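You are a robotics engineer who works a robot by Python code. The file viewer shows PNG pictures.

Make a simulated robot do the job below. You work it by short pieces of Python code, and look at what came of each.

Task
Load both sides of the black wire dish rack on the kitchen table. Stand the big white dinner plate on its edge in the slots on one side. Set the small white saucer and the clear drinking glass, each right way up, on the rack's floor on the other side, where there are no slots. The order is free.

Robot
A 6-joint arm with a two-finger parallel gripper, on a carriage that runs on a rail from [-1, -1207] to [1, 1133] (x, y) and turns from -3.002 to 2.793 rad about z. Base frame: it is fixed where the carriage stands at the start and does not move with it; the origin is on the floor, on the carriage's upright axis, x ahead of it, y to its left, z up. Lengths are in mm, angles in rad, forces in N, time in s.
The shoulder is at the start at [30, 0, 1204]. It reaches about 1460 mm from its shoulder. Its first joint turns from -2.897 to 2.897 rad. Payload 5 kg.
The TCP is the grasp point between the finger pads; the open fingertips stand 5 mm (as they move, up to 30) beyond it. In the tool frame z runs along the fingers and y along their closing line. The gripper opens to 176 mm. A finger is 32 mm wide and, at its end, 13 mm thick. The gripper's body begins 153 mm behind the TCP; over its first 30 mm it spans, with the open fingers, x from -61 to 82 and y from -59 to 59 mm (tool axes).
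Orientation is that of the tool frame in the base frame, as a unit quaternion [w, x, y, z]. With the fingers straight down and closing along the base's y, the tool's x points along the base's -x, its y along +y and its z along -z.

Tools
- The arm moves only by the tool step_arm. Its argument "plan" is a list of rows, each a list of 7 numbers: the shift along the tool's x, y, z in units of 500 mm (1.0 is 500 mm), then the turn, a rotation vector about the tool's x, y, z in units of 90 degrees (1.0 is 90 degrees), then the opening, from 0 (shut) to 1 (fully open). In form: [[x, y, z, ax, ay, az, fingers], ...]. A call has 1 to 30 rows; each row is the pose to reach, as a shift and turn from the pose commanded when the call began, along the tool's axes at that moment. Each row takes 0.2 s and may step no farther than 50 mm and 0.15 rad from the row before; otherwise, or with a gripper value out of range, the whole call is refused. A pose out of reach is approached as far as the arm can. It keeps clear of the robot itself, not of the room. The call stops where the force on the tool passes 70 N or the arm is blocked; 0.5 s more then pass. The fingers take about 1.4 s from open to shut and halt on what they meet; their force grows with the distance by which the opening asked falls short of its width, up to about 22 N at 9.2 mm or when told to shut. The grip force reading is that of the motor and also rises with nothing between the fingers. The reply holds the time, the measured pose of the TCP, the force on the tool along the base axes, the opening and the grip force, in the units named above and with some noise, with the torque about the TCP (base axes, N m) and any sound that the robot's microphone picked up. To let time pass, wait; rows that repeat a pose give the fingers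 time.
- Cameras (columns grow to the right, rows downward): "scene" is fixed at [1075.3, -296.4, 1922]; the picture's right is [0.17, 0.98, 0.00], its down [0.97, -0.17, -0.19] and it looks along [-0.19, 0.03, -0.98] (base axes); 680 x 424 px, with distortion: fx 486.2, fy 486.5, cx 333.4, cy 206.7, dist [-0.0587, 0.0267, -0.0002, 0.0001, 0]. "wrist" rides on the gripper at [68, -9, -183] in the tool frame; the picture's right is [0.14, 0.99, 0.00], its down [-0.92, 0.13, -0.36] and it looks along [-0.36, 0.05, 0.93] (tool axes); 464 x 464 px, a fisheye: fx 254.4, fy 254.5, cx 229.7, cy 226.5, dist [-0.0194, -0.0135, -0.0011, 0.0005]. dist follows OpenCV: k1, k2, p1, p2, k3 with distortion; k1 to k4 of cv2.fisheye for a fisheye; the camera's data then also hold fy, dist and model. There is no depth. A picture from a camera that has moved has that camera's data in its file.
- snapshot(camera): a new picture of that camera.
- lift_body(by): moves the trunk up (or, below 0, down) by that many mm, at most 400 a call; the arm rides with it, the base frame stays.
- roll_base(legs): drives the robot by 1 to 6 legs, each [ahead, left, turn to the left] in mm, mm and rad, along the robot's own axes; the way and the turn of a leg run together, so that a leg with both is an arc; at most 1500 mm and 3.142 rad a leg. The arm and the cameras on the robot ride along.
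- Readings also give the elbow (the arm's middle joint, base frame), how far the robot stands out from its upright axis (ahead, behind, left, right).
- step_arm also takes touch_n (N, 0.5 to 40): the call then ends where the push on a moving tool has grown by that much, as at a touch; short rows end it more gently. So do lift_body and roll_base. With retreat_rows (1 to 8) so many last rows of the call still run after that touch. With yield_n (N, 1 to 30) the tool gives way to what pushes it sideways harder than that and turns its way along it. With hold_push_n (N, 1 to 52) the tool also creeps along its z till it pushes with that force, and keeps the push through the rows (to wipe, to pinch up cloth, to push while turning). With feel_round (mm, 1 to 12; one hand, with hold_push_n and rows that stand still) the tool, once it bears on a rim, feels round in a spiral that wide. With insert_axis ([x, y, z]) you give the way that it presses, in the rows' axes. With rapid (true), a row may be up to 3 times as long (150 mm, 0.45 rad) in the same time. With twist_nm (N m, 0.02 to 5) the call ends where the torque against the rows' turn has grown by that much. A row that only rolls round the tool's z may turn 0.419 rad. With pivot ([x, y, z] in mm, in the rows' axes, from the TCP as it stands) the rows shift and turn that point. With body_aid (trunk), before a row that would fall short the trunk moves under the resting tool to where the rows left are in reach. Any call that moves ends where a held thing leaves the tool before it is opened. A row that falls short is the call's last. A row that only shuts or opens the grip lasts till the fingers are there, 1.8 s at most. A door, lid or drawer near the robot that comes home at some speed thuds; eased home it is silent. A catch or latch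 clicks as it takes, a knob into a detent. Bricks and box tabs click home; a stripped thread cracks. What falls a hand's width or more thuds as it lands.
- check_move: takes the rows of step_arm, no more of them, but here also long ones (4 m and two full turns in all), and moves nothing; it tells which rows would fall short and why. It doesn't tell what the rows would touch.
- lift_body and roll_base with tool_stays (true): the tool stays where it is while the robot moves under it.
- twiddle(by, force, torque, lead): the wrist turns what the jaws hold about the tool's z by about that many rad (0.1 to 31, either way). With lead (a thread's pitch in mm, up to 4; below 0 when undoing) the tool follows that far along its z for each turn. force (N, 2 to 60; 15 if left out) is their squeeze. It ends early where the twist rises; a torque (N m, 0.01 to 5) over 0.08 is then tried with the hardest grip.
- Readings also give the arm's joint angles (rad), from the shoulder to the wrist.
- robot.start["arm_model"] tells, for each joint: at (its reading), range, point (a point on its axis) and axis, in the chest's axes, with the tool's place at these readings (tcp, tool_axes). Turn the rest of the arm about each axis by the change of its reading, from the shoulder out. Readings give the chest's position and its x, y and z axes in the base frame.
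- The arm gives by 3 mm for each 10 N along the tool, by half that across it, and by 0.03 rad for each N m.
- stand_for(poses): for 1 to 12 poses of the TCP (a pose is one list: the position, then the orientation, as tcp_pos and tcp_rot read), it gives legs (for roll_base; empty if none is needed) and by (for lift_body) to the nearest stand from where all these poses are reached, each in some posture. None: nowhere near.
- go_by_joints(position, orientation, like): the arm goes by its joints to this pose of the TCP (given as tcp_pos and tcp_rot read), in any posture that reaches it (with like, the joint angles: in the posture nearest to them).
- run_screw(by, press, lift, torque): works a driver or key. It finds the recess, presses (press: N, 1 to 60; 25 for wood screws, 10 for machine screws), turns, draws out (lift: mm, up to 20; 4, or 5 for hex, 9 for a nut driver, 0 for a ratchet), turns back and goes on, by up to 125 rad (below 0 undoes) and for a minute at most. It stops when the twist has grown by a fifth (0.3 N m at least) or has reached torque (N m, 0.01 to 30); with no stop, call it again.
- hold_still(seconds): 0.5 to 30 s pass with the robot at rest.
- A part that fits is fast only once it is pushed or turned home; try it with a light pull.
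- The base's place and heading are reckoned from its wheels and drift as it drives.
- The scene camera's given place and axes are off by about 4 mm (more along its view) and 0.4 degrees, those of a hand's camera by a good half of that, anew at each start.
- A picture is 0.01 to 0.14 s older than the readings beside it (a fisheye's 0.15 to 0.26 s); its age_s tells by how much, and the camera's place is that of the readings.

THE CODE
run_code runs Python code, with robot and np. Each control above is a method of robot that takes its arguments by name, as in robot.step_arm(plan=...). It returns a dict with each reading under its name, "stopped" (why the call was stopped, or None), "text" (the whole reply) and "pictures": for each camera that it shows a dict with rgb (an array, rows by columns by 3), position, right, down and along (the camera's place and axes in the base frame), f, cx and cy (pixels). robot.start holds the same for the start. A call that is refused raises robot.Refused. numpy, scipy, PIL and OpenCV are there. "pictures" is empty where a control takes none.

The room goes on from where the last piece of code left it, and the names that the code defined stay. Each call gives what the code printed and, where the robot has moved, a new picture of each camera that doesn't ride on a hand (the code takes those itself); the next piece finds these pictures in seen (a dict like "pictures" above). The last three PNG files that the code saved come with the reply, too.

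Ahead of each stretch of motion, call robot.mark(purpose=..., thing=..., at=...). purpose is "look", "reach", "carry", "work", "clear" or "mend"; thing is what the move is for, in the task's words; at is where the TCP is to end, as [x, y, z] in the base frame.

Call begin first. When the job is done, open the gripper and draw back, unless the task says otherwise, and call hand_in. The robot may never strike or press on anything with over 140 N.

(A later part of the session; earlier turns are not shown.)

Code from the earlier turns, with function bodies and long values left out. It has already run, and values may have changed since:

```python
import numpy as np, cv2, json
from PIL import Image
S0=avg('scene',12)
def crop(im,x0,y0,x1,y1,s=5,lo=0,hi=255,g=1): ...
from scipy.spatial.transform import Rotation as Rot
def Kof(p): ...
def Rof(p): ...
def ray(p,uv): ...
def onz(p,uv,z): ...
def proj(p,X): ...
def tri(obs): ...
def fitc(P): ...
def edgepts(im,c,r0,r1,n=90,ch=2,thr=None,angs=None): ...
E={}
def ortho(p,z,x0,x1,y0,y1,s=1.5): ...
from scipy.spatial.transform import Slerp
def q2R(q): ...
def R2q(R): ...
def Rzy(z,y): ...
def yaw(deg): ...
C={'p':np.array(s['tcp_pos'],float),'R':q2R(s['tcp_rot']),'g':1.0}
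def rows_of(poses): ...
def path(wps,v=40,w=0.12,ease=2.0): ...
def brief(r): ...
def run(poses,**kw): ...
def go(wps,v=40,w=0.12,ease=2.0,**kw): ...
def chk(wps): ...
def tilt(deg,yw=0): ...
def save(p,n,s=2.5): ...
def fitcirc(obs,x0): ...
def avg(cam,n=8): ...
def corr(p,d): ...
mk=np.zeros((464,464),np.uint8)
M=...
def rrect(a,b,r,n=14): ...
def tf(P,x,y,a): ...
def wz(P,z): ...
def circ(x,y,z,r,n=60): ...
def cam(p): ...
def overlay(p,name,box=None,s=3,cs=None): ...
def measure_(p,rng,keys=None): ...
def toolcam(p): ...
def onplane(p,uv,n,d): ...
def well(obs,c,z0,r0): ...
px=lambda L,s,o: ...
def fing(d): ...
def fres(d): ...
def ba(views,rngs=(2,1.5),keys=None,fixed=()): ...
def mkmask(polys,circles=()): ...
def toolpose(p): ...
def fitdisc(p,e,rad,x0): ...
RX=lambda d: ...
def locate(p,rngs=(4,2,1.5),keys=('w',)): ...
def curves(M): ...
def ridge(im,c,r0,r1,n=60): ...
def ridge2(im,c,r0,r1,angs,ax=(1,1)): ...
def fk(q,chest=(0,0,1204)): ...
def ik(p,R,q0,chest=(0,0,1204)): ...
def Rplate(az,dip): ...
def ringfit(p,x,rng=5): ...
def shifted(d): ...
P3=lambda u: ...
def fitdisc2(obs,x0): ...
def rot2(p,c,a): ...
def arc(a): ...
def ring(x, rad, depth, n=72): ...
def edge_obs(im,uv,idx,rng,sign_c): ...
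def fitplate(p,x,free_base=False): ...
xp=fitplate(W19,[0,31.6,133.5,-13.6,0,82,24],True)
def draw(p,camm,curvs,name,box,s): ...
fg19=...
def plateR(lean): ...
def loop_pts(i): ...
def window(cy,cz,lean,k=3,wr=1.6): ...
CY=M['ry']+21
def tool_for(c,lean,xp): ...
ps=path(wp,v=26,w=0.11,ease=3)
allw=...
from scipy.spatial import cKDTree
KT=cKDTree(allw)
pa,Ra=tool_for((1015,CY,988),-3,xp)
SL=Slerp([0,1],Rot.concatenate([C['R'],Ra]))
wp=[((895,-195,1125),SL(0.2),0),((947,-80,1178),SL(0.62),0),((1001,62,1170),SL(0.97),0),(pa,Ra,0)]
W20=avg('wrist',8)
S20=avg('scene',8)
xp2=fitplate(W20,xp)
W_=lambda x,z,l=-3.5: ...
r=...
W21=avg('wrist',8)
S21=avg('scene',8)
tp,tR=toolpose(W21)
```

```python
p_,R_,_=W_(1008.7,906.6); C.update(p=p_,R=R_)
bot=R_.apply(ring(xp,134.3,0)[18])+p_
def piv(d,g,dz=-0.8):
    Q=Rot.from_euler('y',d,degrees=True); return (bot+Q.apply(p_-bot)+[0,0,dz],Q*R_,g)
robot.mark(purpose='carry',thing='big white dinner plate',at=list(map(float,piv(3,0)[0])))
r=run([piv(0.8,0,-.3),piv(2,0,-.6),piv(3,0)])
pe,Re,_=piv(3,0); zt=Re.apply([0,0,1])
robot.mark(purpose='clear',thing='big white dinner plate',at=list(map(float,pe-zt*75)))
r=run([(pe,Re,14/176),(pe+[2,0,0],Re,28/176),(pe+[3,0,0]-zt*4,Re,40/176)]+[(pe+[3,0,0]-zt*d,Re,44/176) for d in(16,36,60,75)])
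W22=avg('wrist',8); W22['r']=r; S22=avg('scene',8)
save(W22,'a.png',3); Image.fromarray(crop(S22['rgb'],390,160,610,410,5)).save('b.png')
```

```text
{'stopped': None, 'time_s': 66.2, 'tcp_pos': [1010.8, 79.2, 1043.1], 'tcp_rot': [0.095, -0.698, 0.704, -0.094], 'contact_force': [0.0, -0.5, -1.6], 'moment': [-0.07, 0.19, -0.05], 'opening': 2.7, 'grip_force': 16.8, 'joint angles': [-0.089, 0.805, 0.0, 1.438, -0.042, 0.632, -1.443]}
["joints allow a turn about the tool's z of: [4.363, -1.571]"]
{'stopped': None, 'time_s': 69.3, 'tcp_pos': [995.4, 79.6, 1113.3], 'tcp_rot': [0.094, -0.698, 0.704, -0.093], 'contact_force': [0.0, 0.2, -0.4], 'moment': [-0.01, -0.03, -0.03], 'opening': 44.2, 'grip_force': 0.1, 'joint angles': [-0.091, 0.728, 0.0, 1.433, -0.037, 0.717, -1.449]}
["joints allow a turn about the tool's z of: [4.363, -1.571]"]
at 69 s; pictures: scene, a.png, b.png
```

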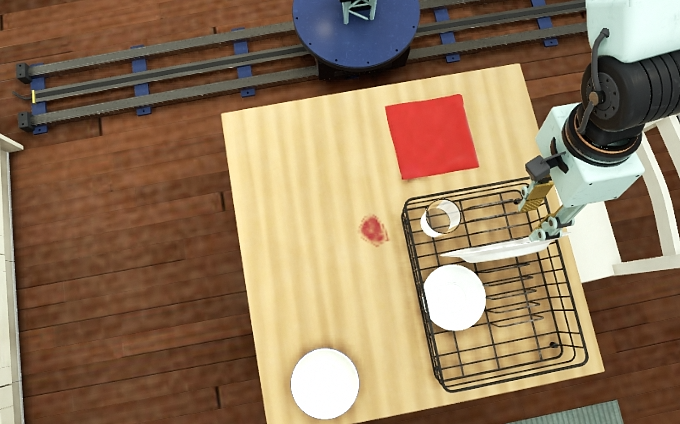

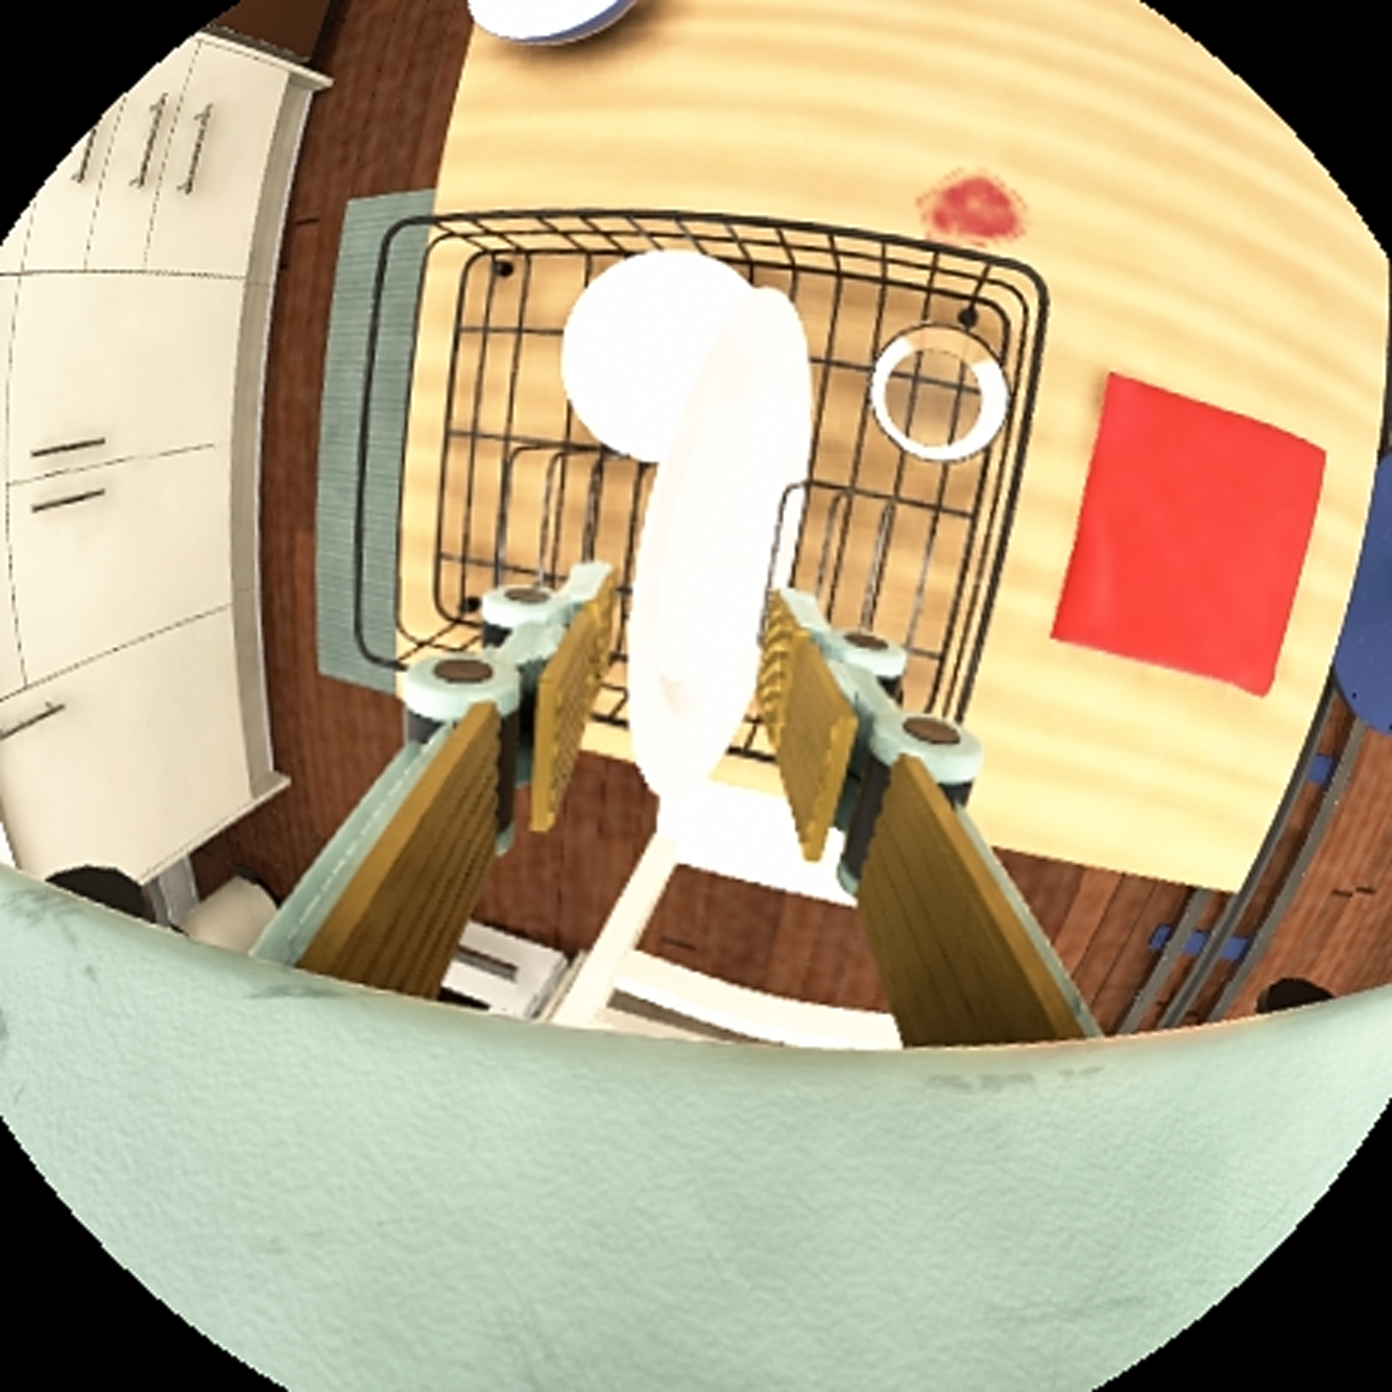

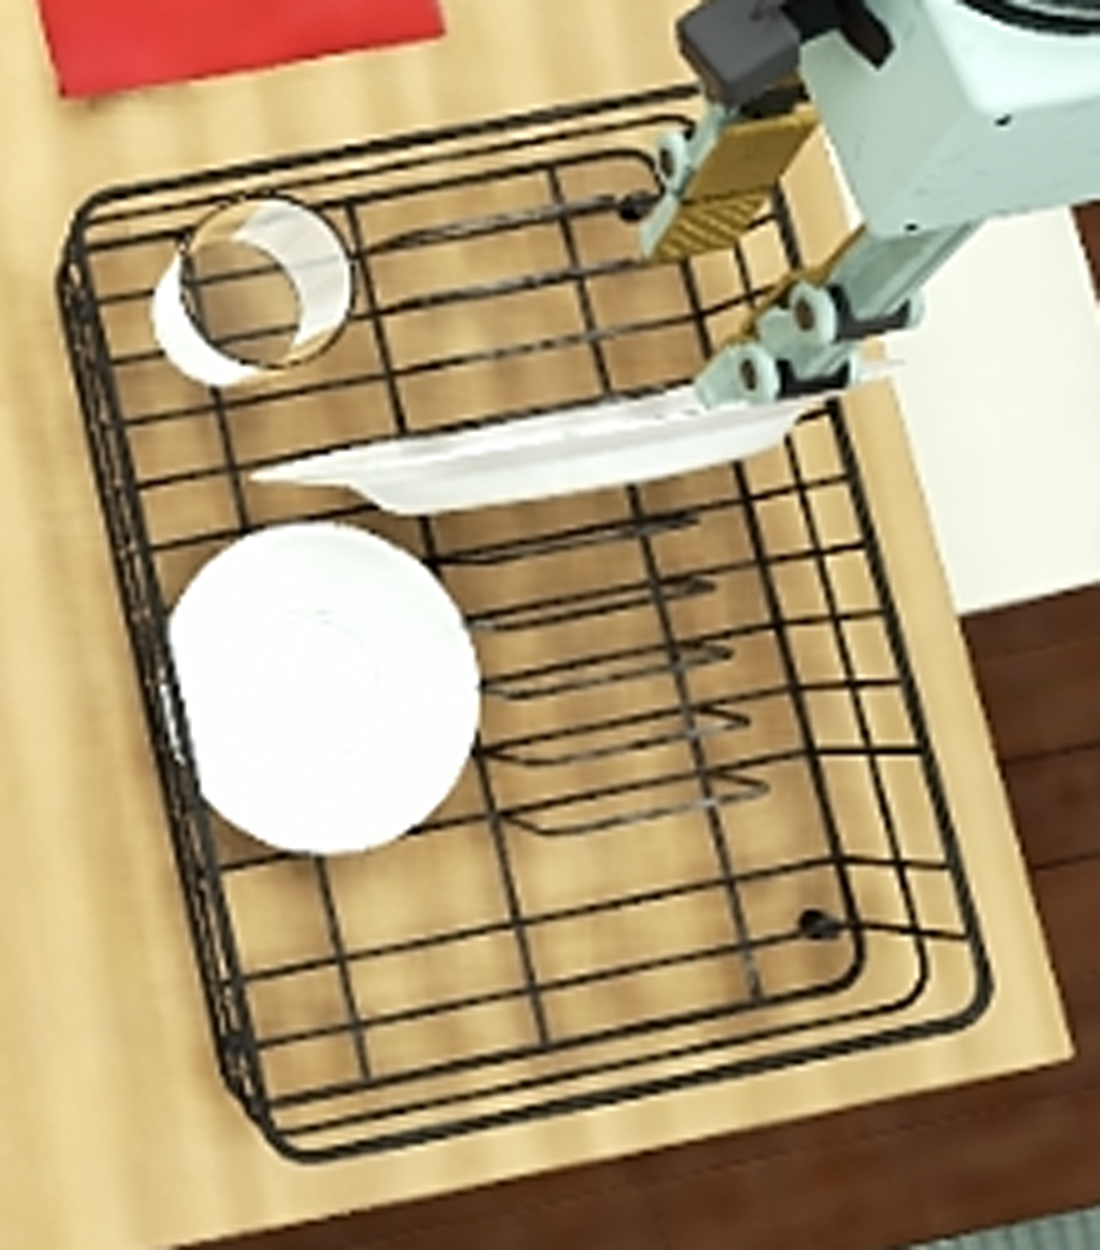

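```python
robot.mark(purpose='clear',thing='big white dinner plate',at=[850,75,1170])
r=go([((850,75,1170),C['R'],1.0)],v=30,ease=2)
W23=avg('wrist',8); W23['r']=r; S23=avg('scene',8)
save(W23,'a.png',3); Image.fromarray(crop(S23['rgb'],200,50,620,424,3)).save('b.png')
print('bowl',fitc(onz(cam(S23),edgepts(S23['rgb'],(325,383.5),30.5,38.5,thr=185),816))[0],fitc(onz(cam(S0),E['bowl'],816))[0])
print('plate/saucer/glass change',np.abs(S23['rgb']-S22['rgb'])[195:335,415:500].mean())
W23['mask']=mk; W23['skip']=('c',); locate(W23); print(ringfit(W23,[933.5,-14,864,38.8],3))
```

```text
{'stopped': None, 'time_s': 71.3, 'tcp_pos': [849.2, 74.2, 1169.4], 'tcp_rot': [0.098, -0.7, 0.701, -0.095], 'contact_force': [0.5, 0.1, -0.1], 'moment': [0.01, 0.05, 0.02], 'opening': 176.1, 'grip_force': 0.0, 'joint angles': [-0.099, 0.487, 0.0, 1.78, -0.038, 0.604, -1.44]}
["joints allow a turn about the tool's z of: [4.363, -1.571]"]
bowl [1240.7 -339.1] [1240.9 -339.1]
plate/saucer/glass change 1.7330077030812325
loc 244 8.0 [-0.1, 0.18, -0.57, 0.07, -0.3, -0.12]
(array([933.7, -13.8,  38.4]), np.float64(0.8502087201602997))
at 71 s; pictures: scene, a.png, b.png
```

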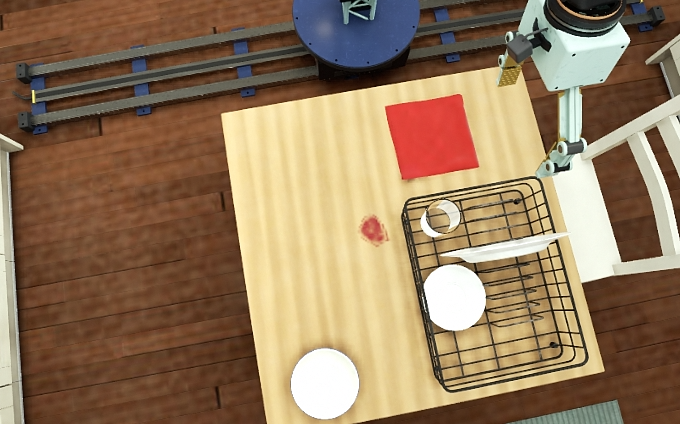

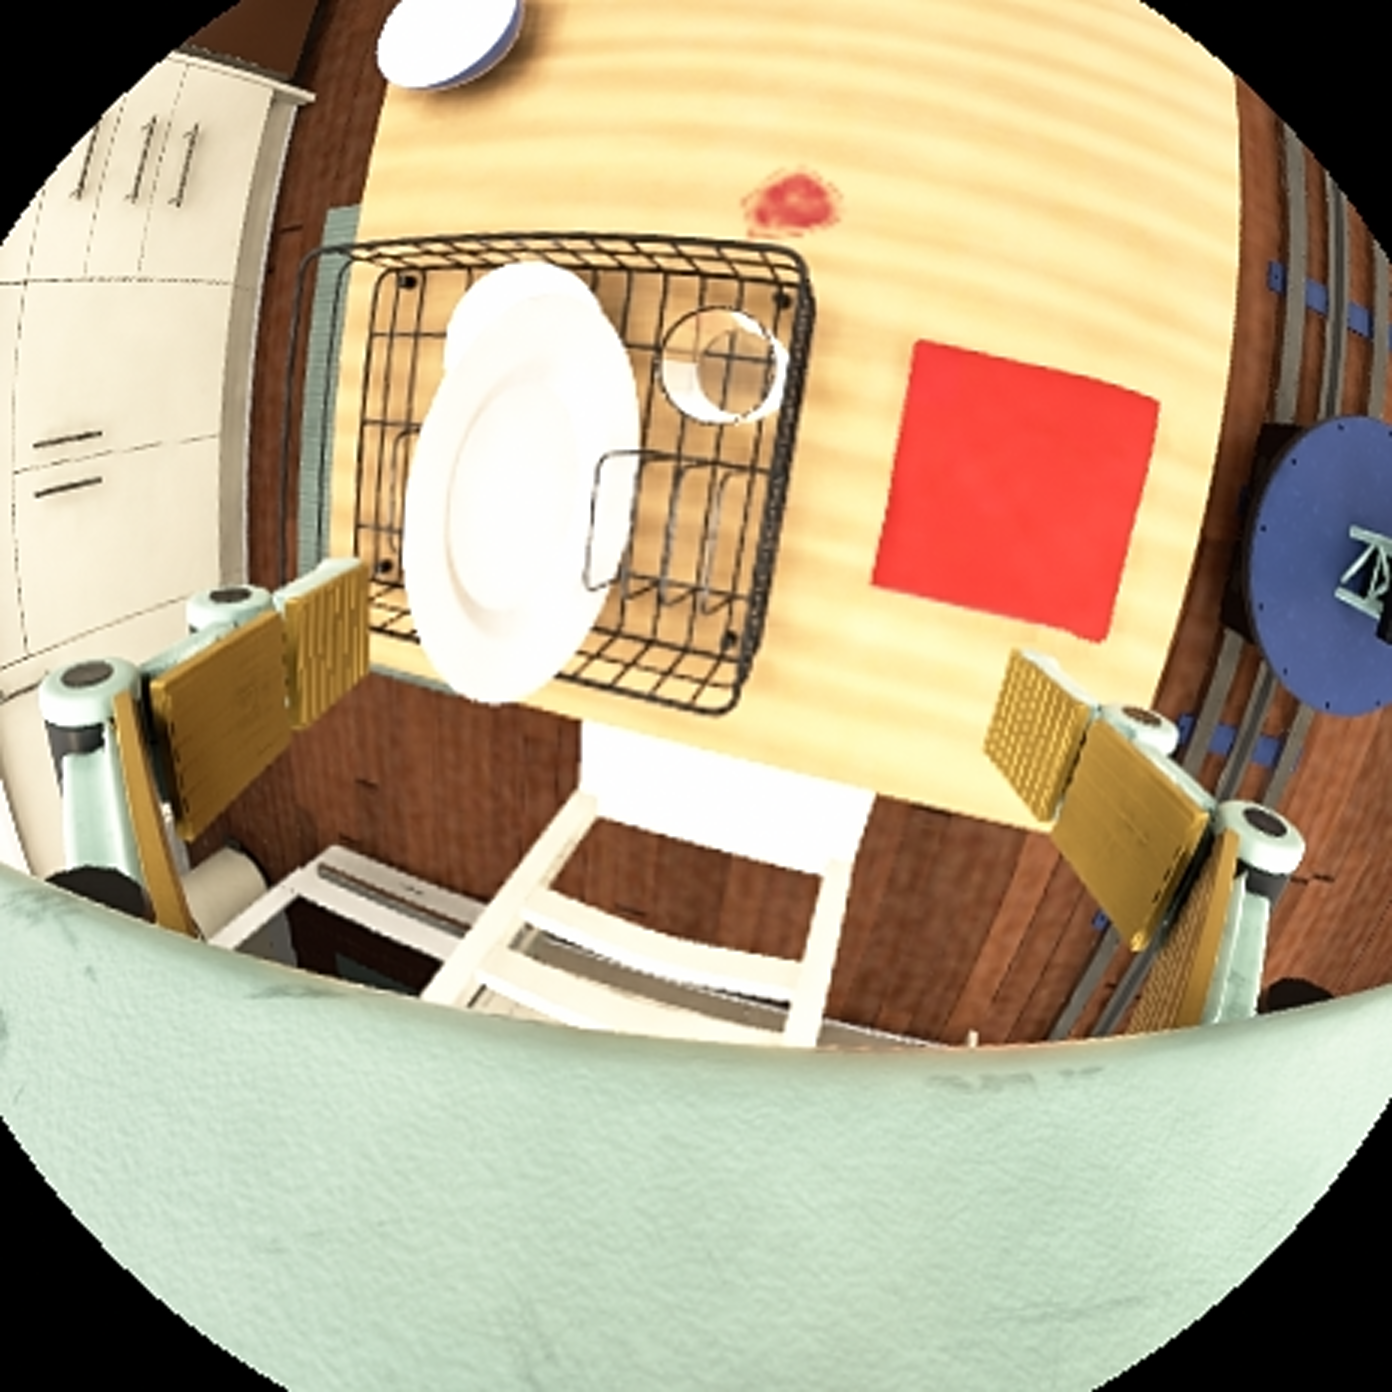

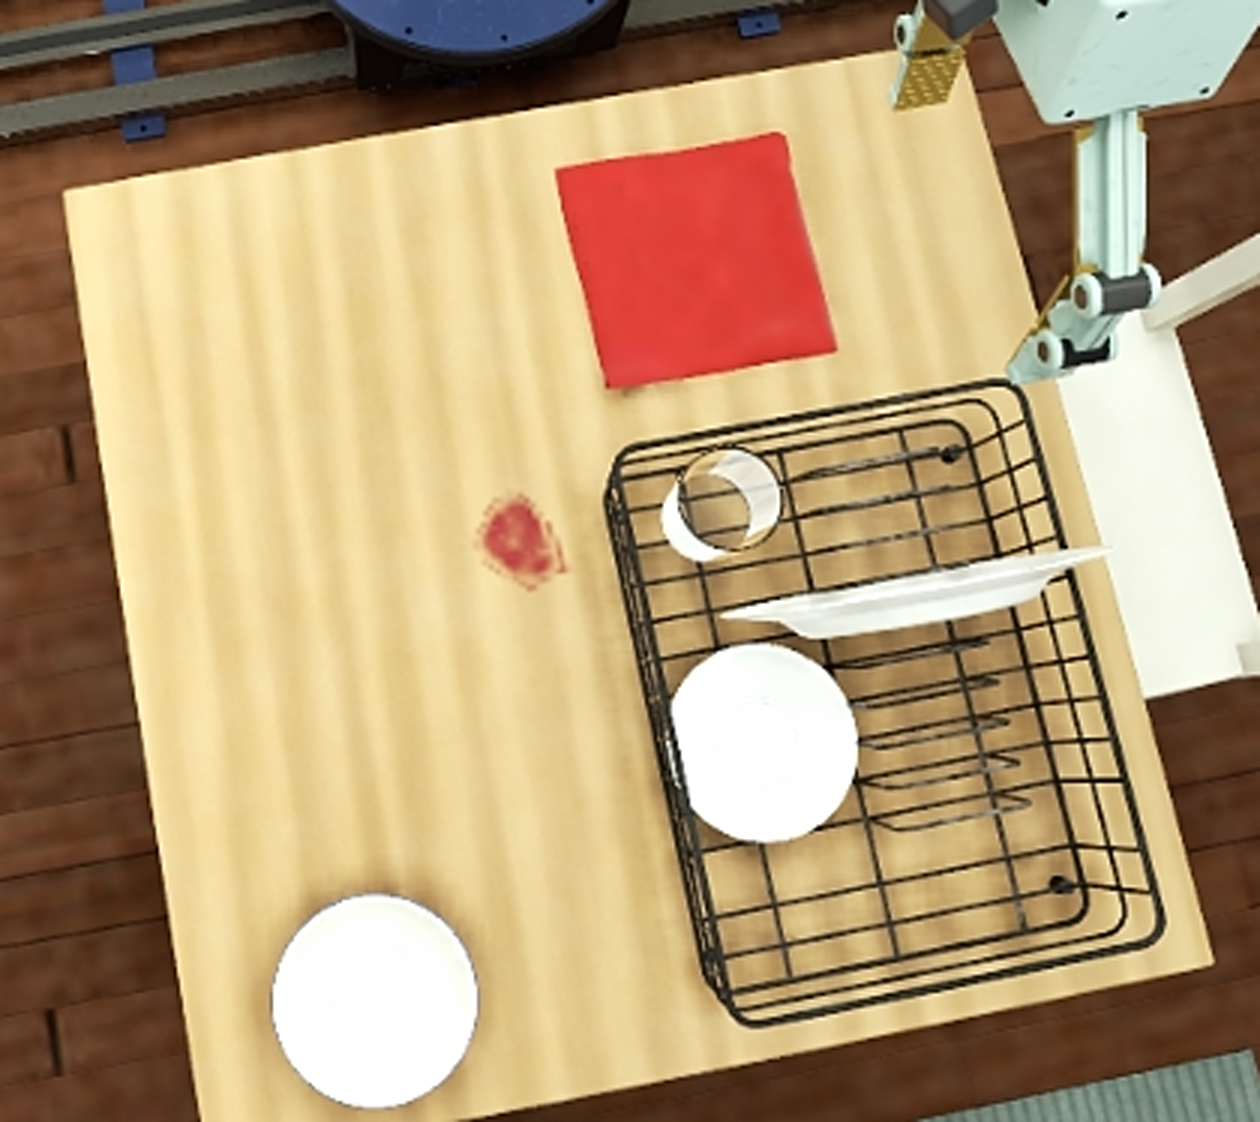

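Request:
hand_in()

```text
Handed in.
```

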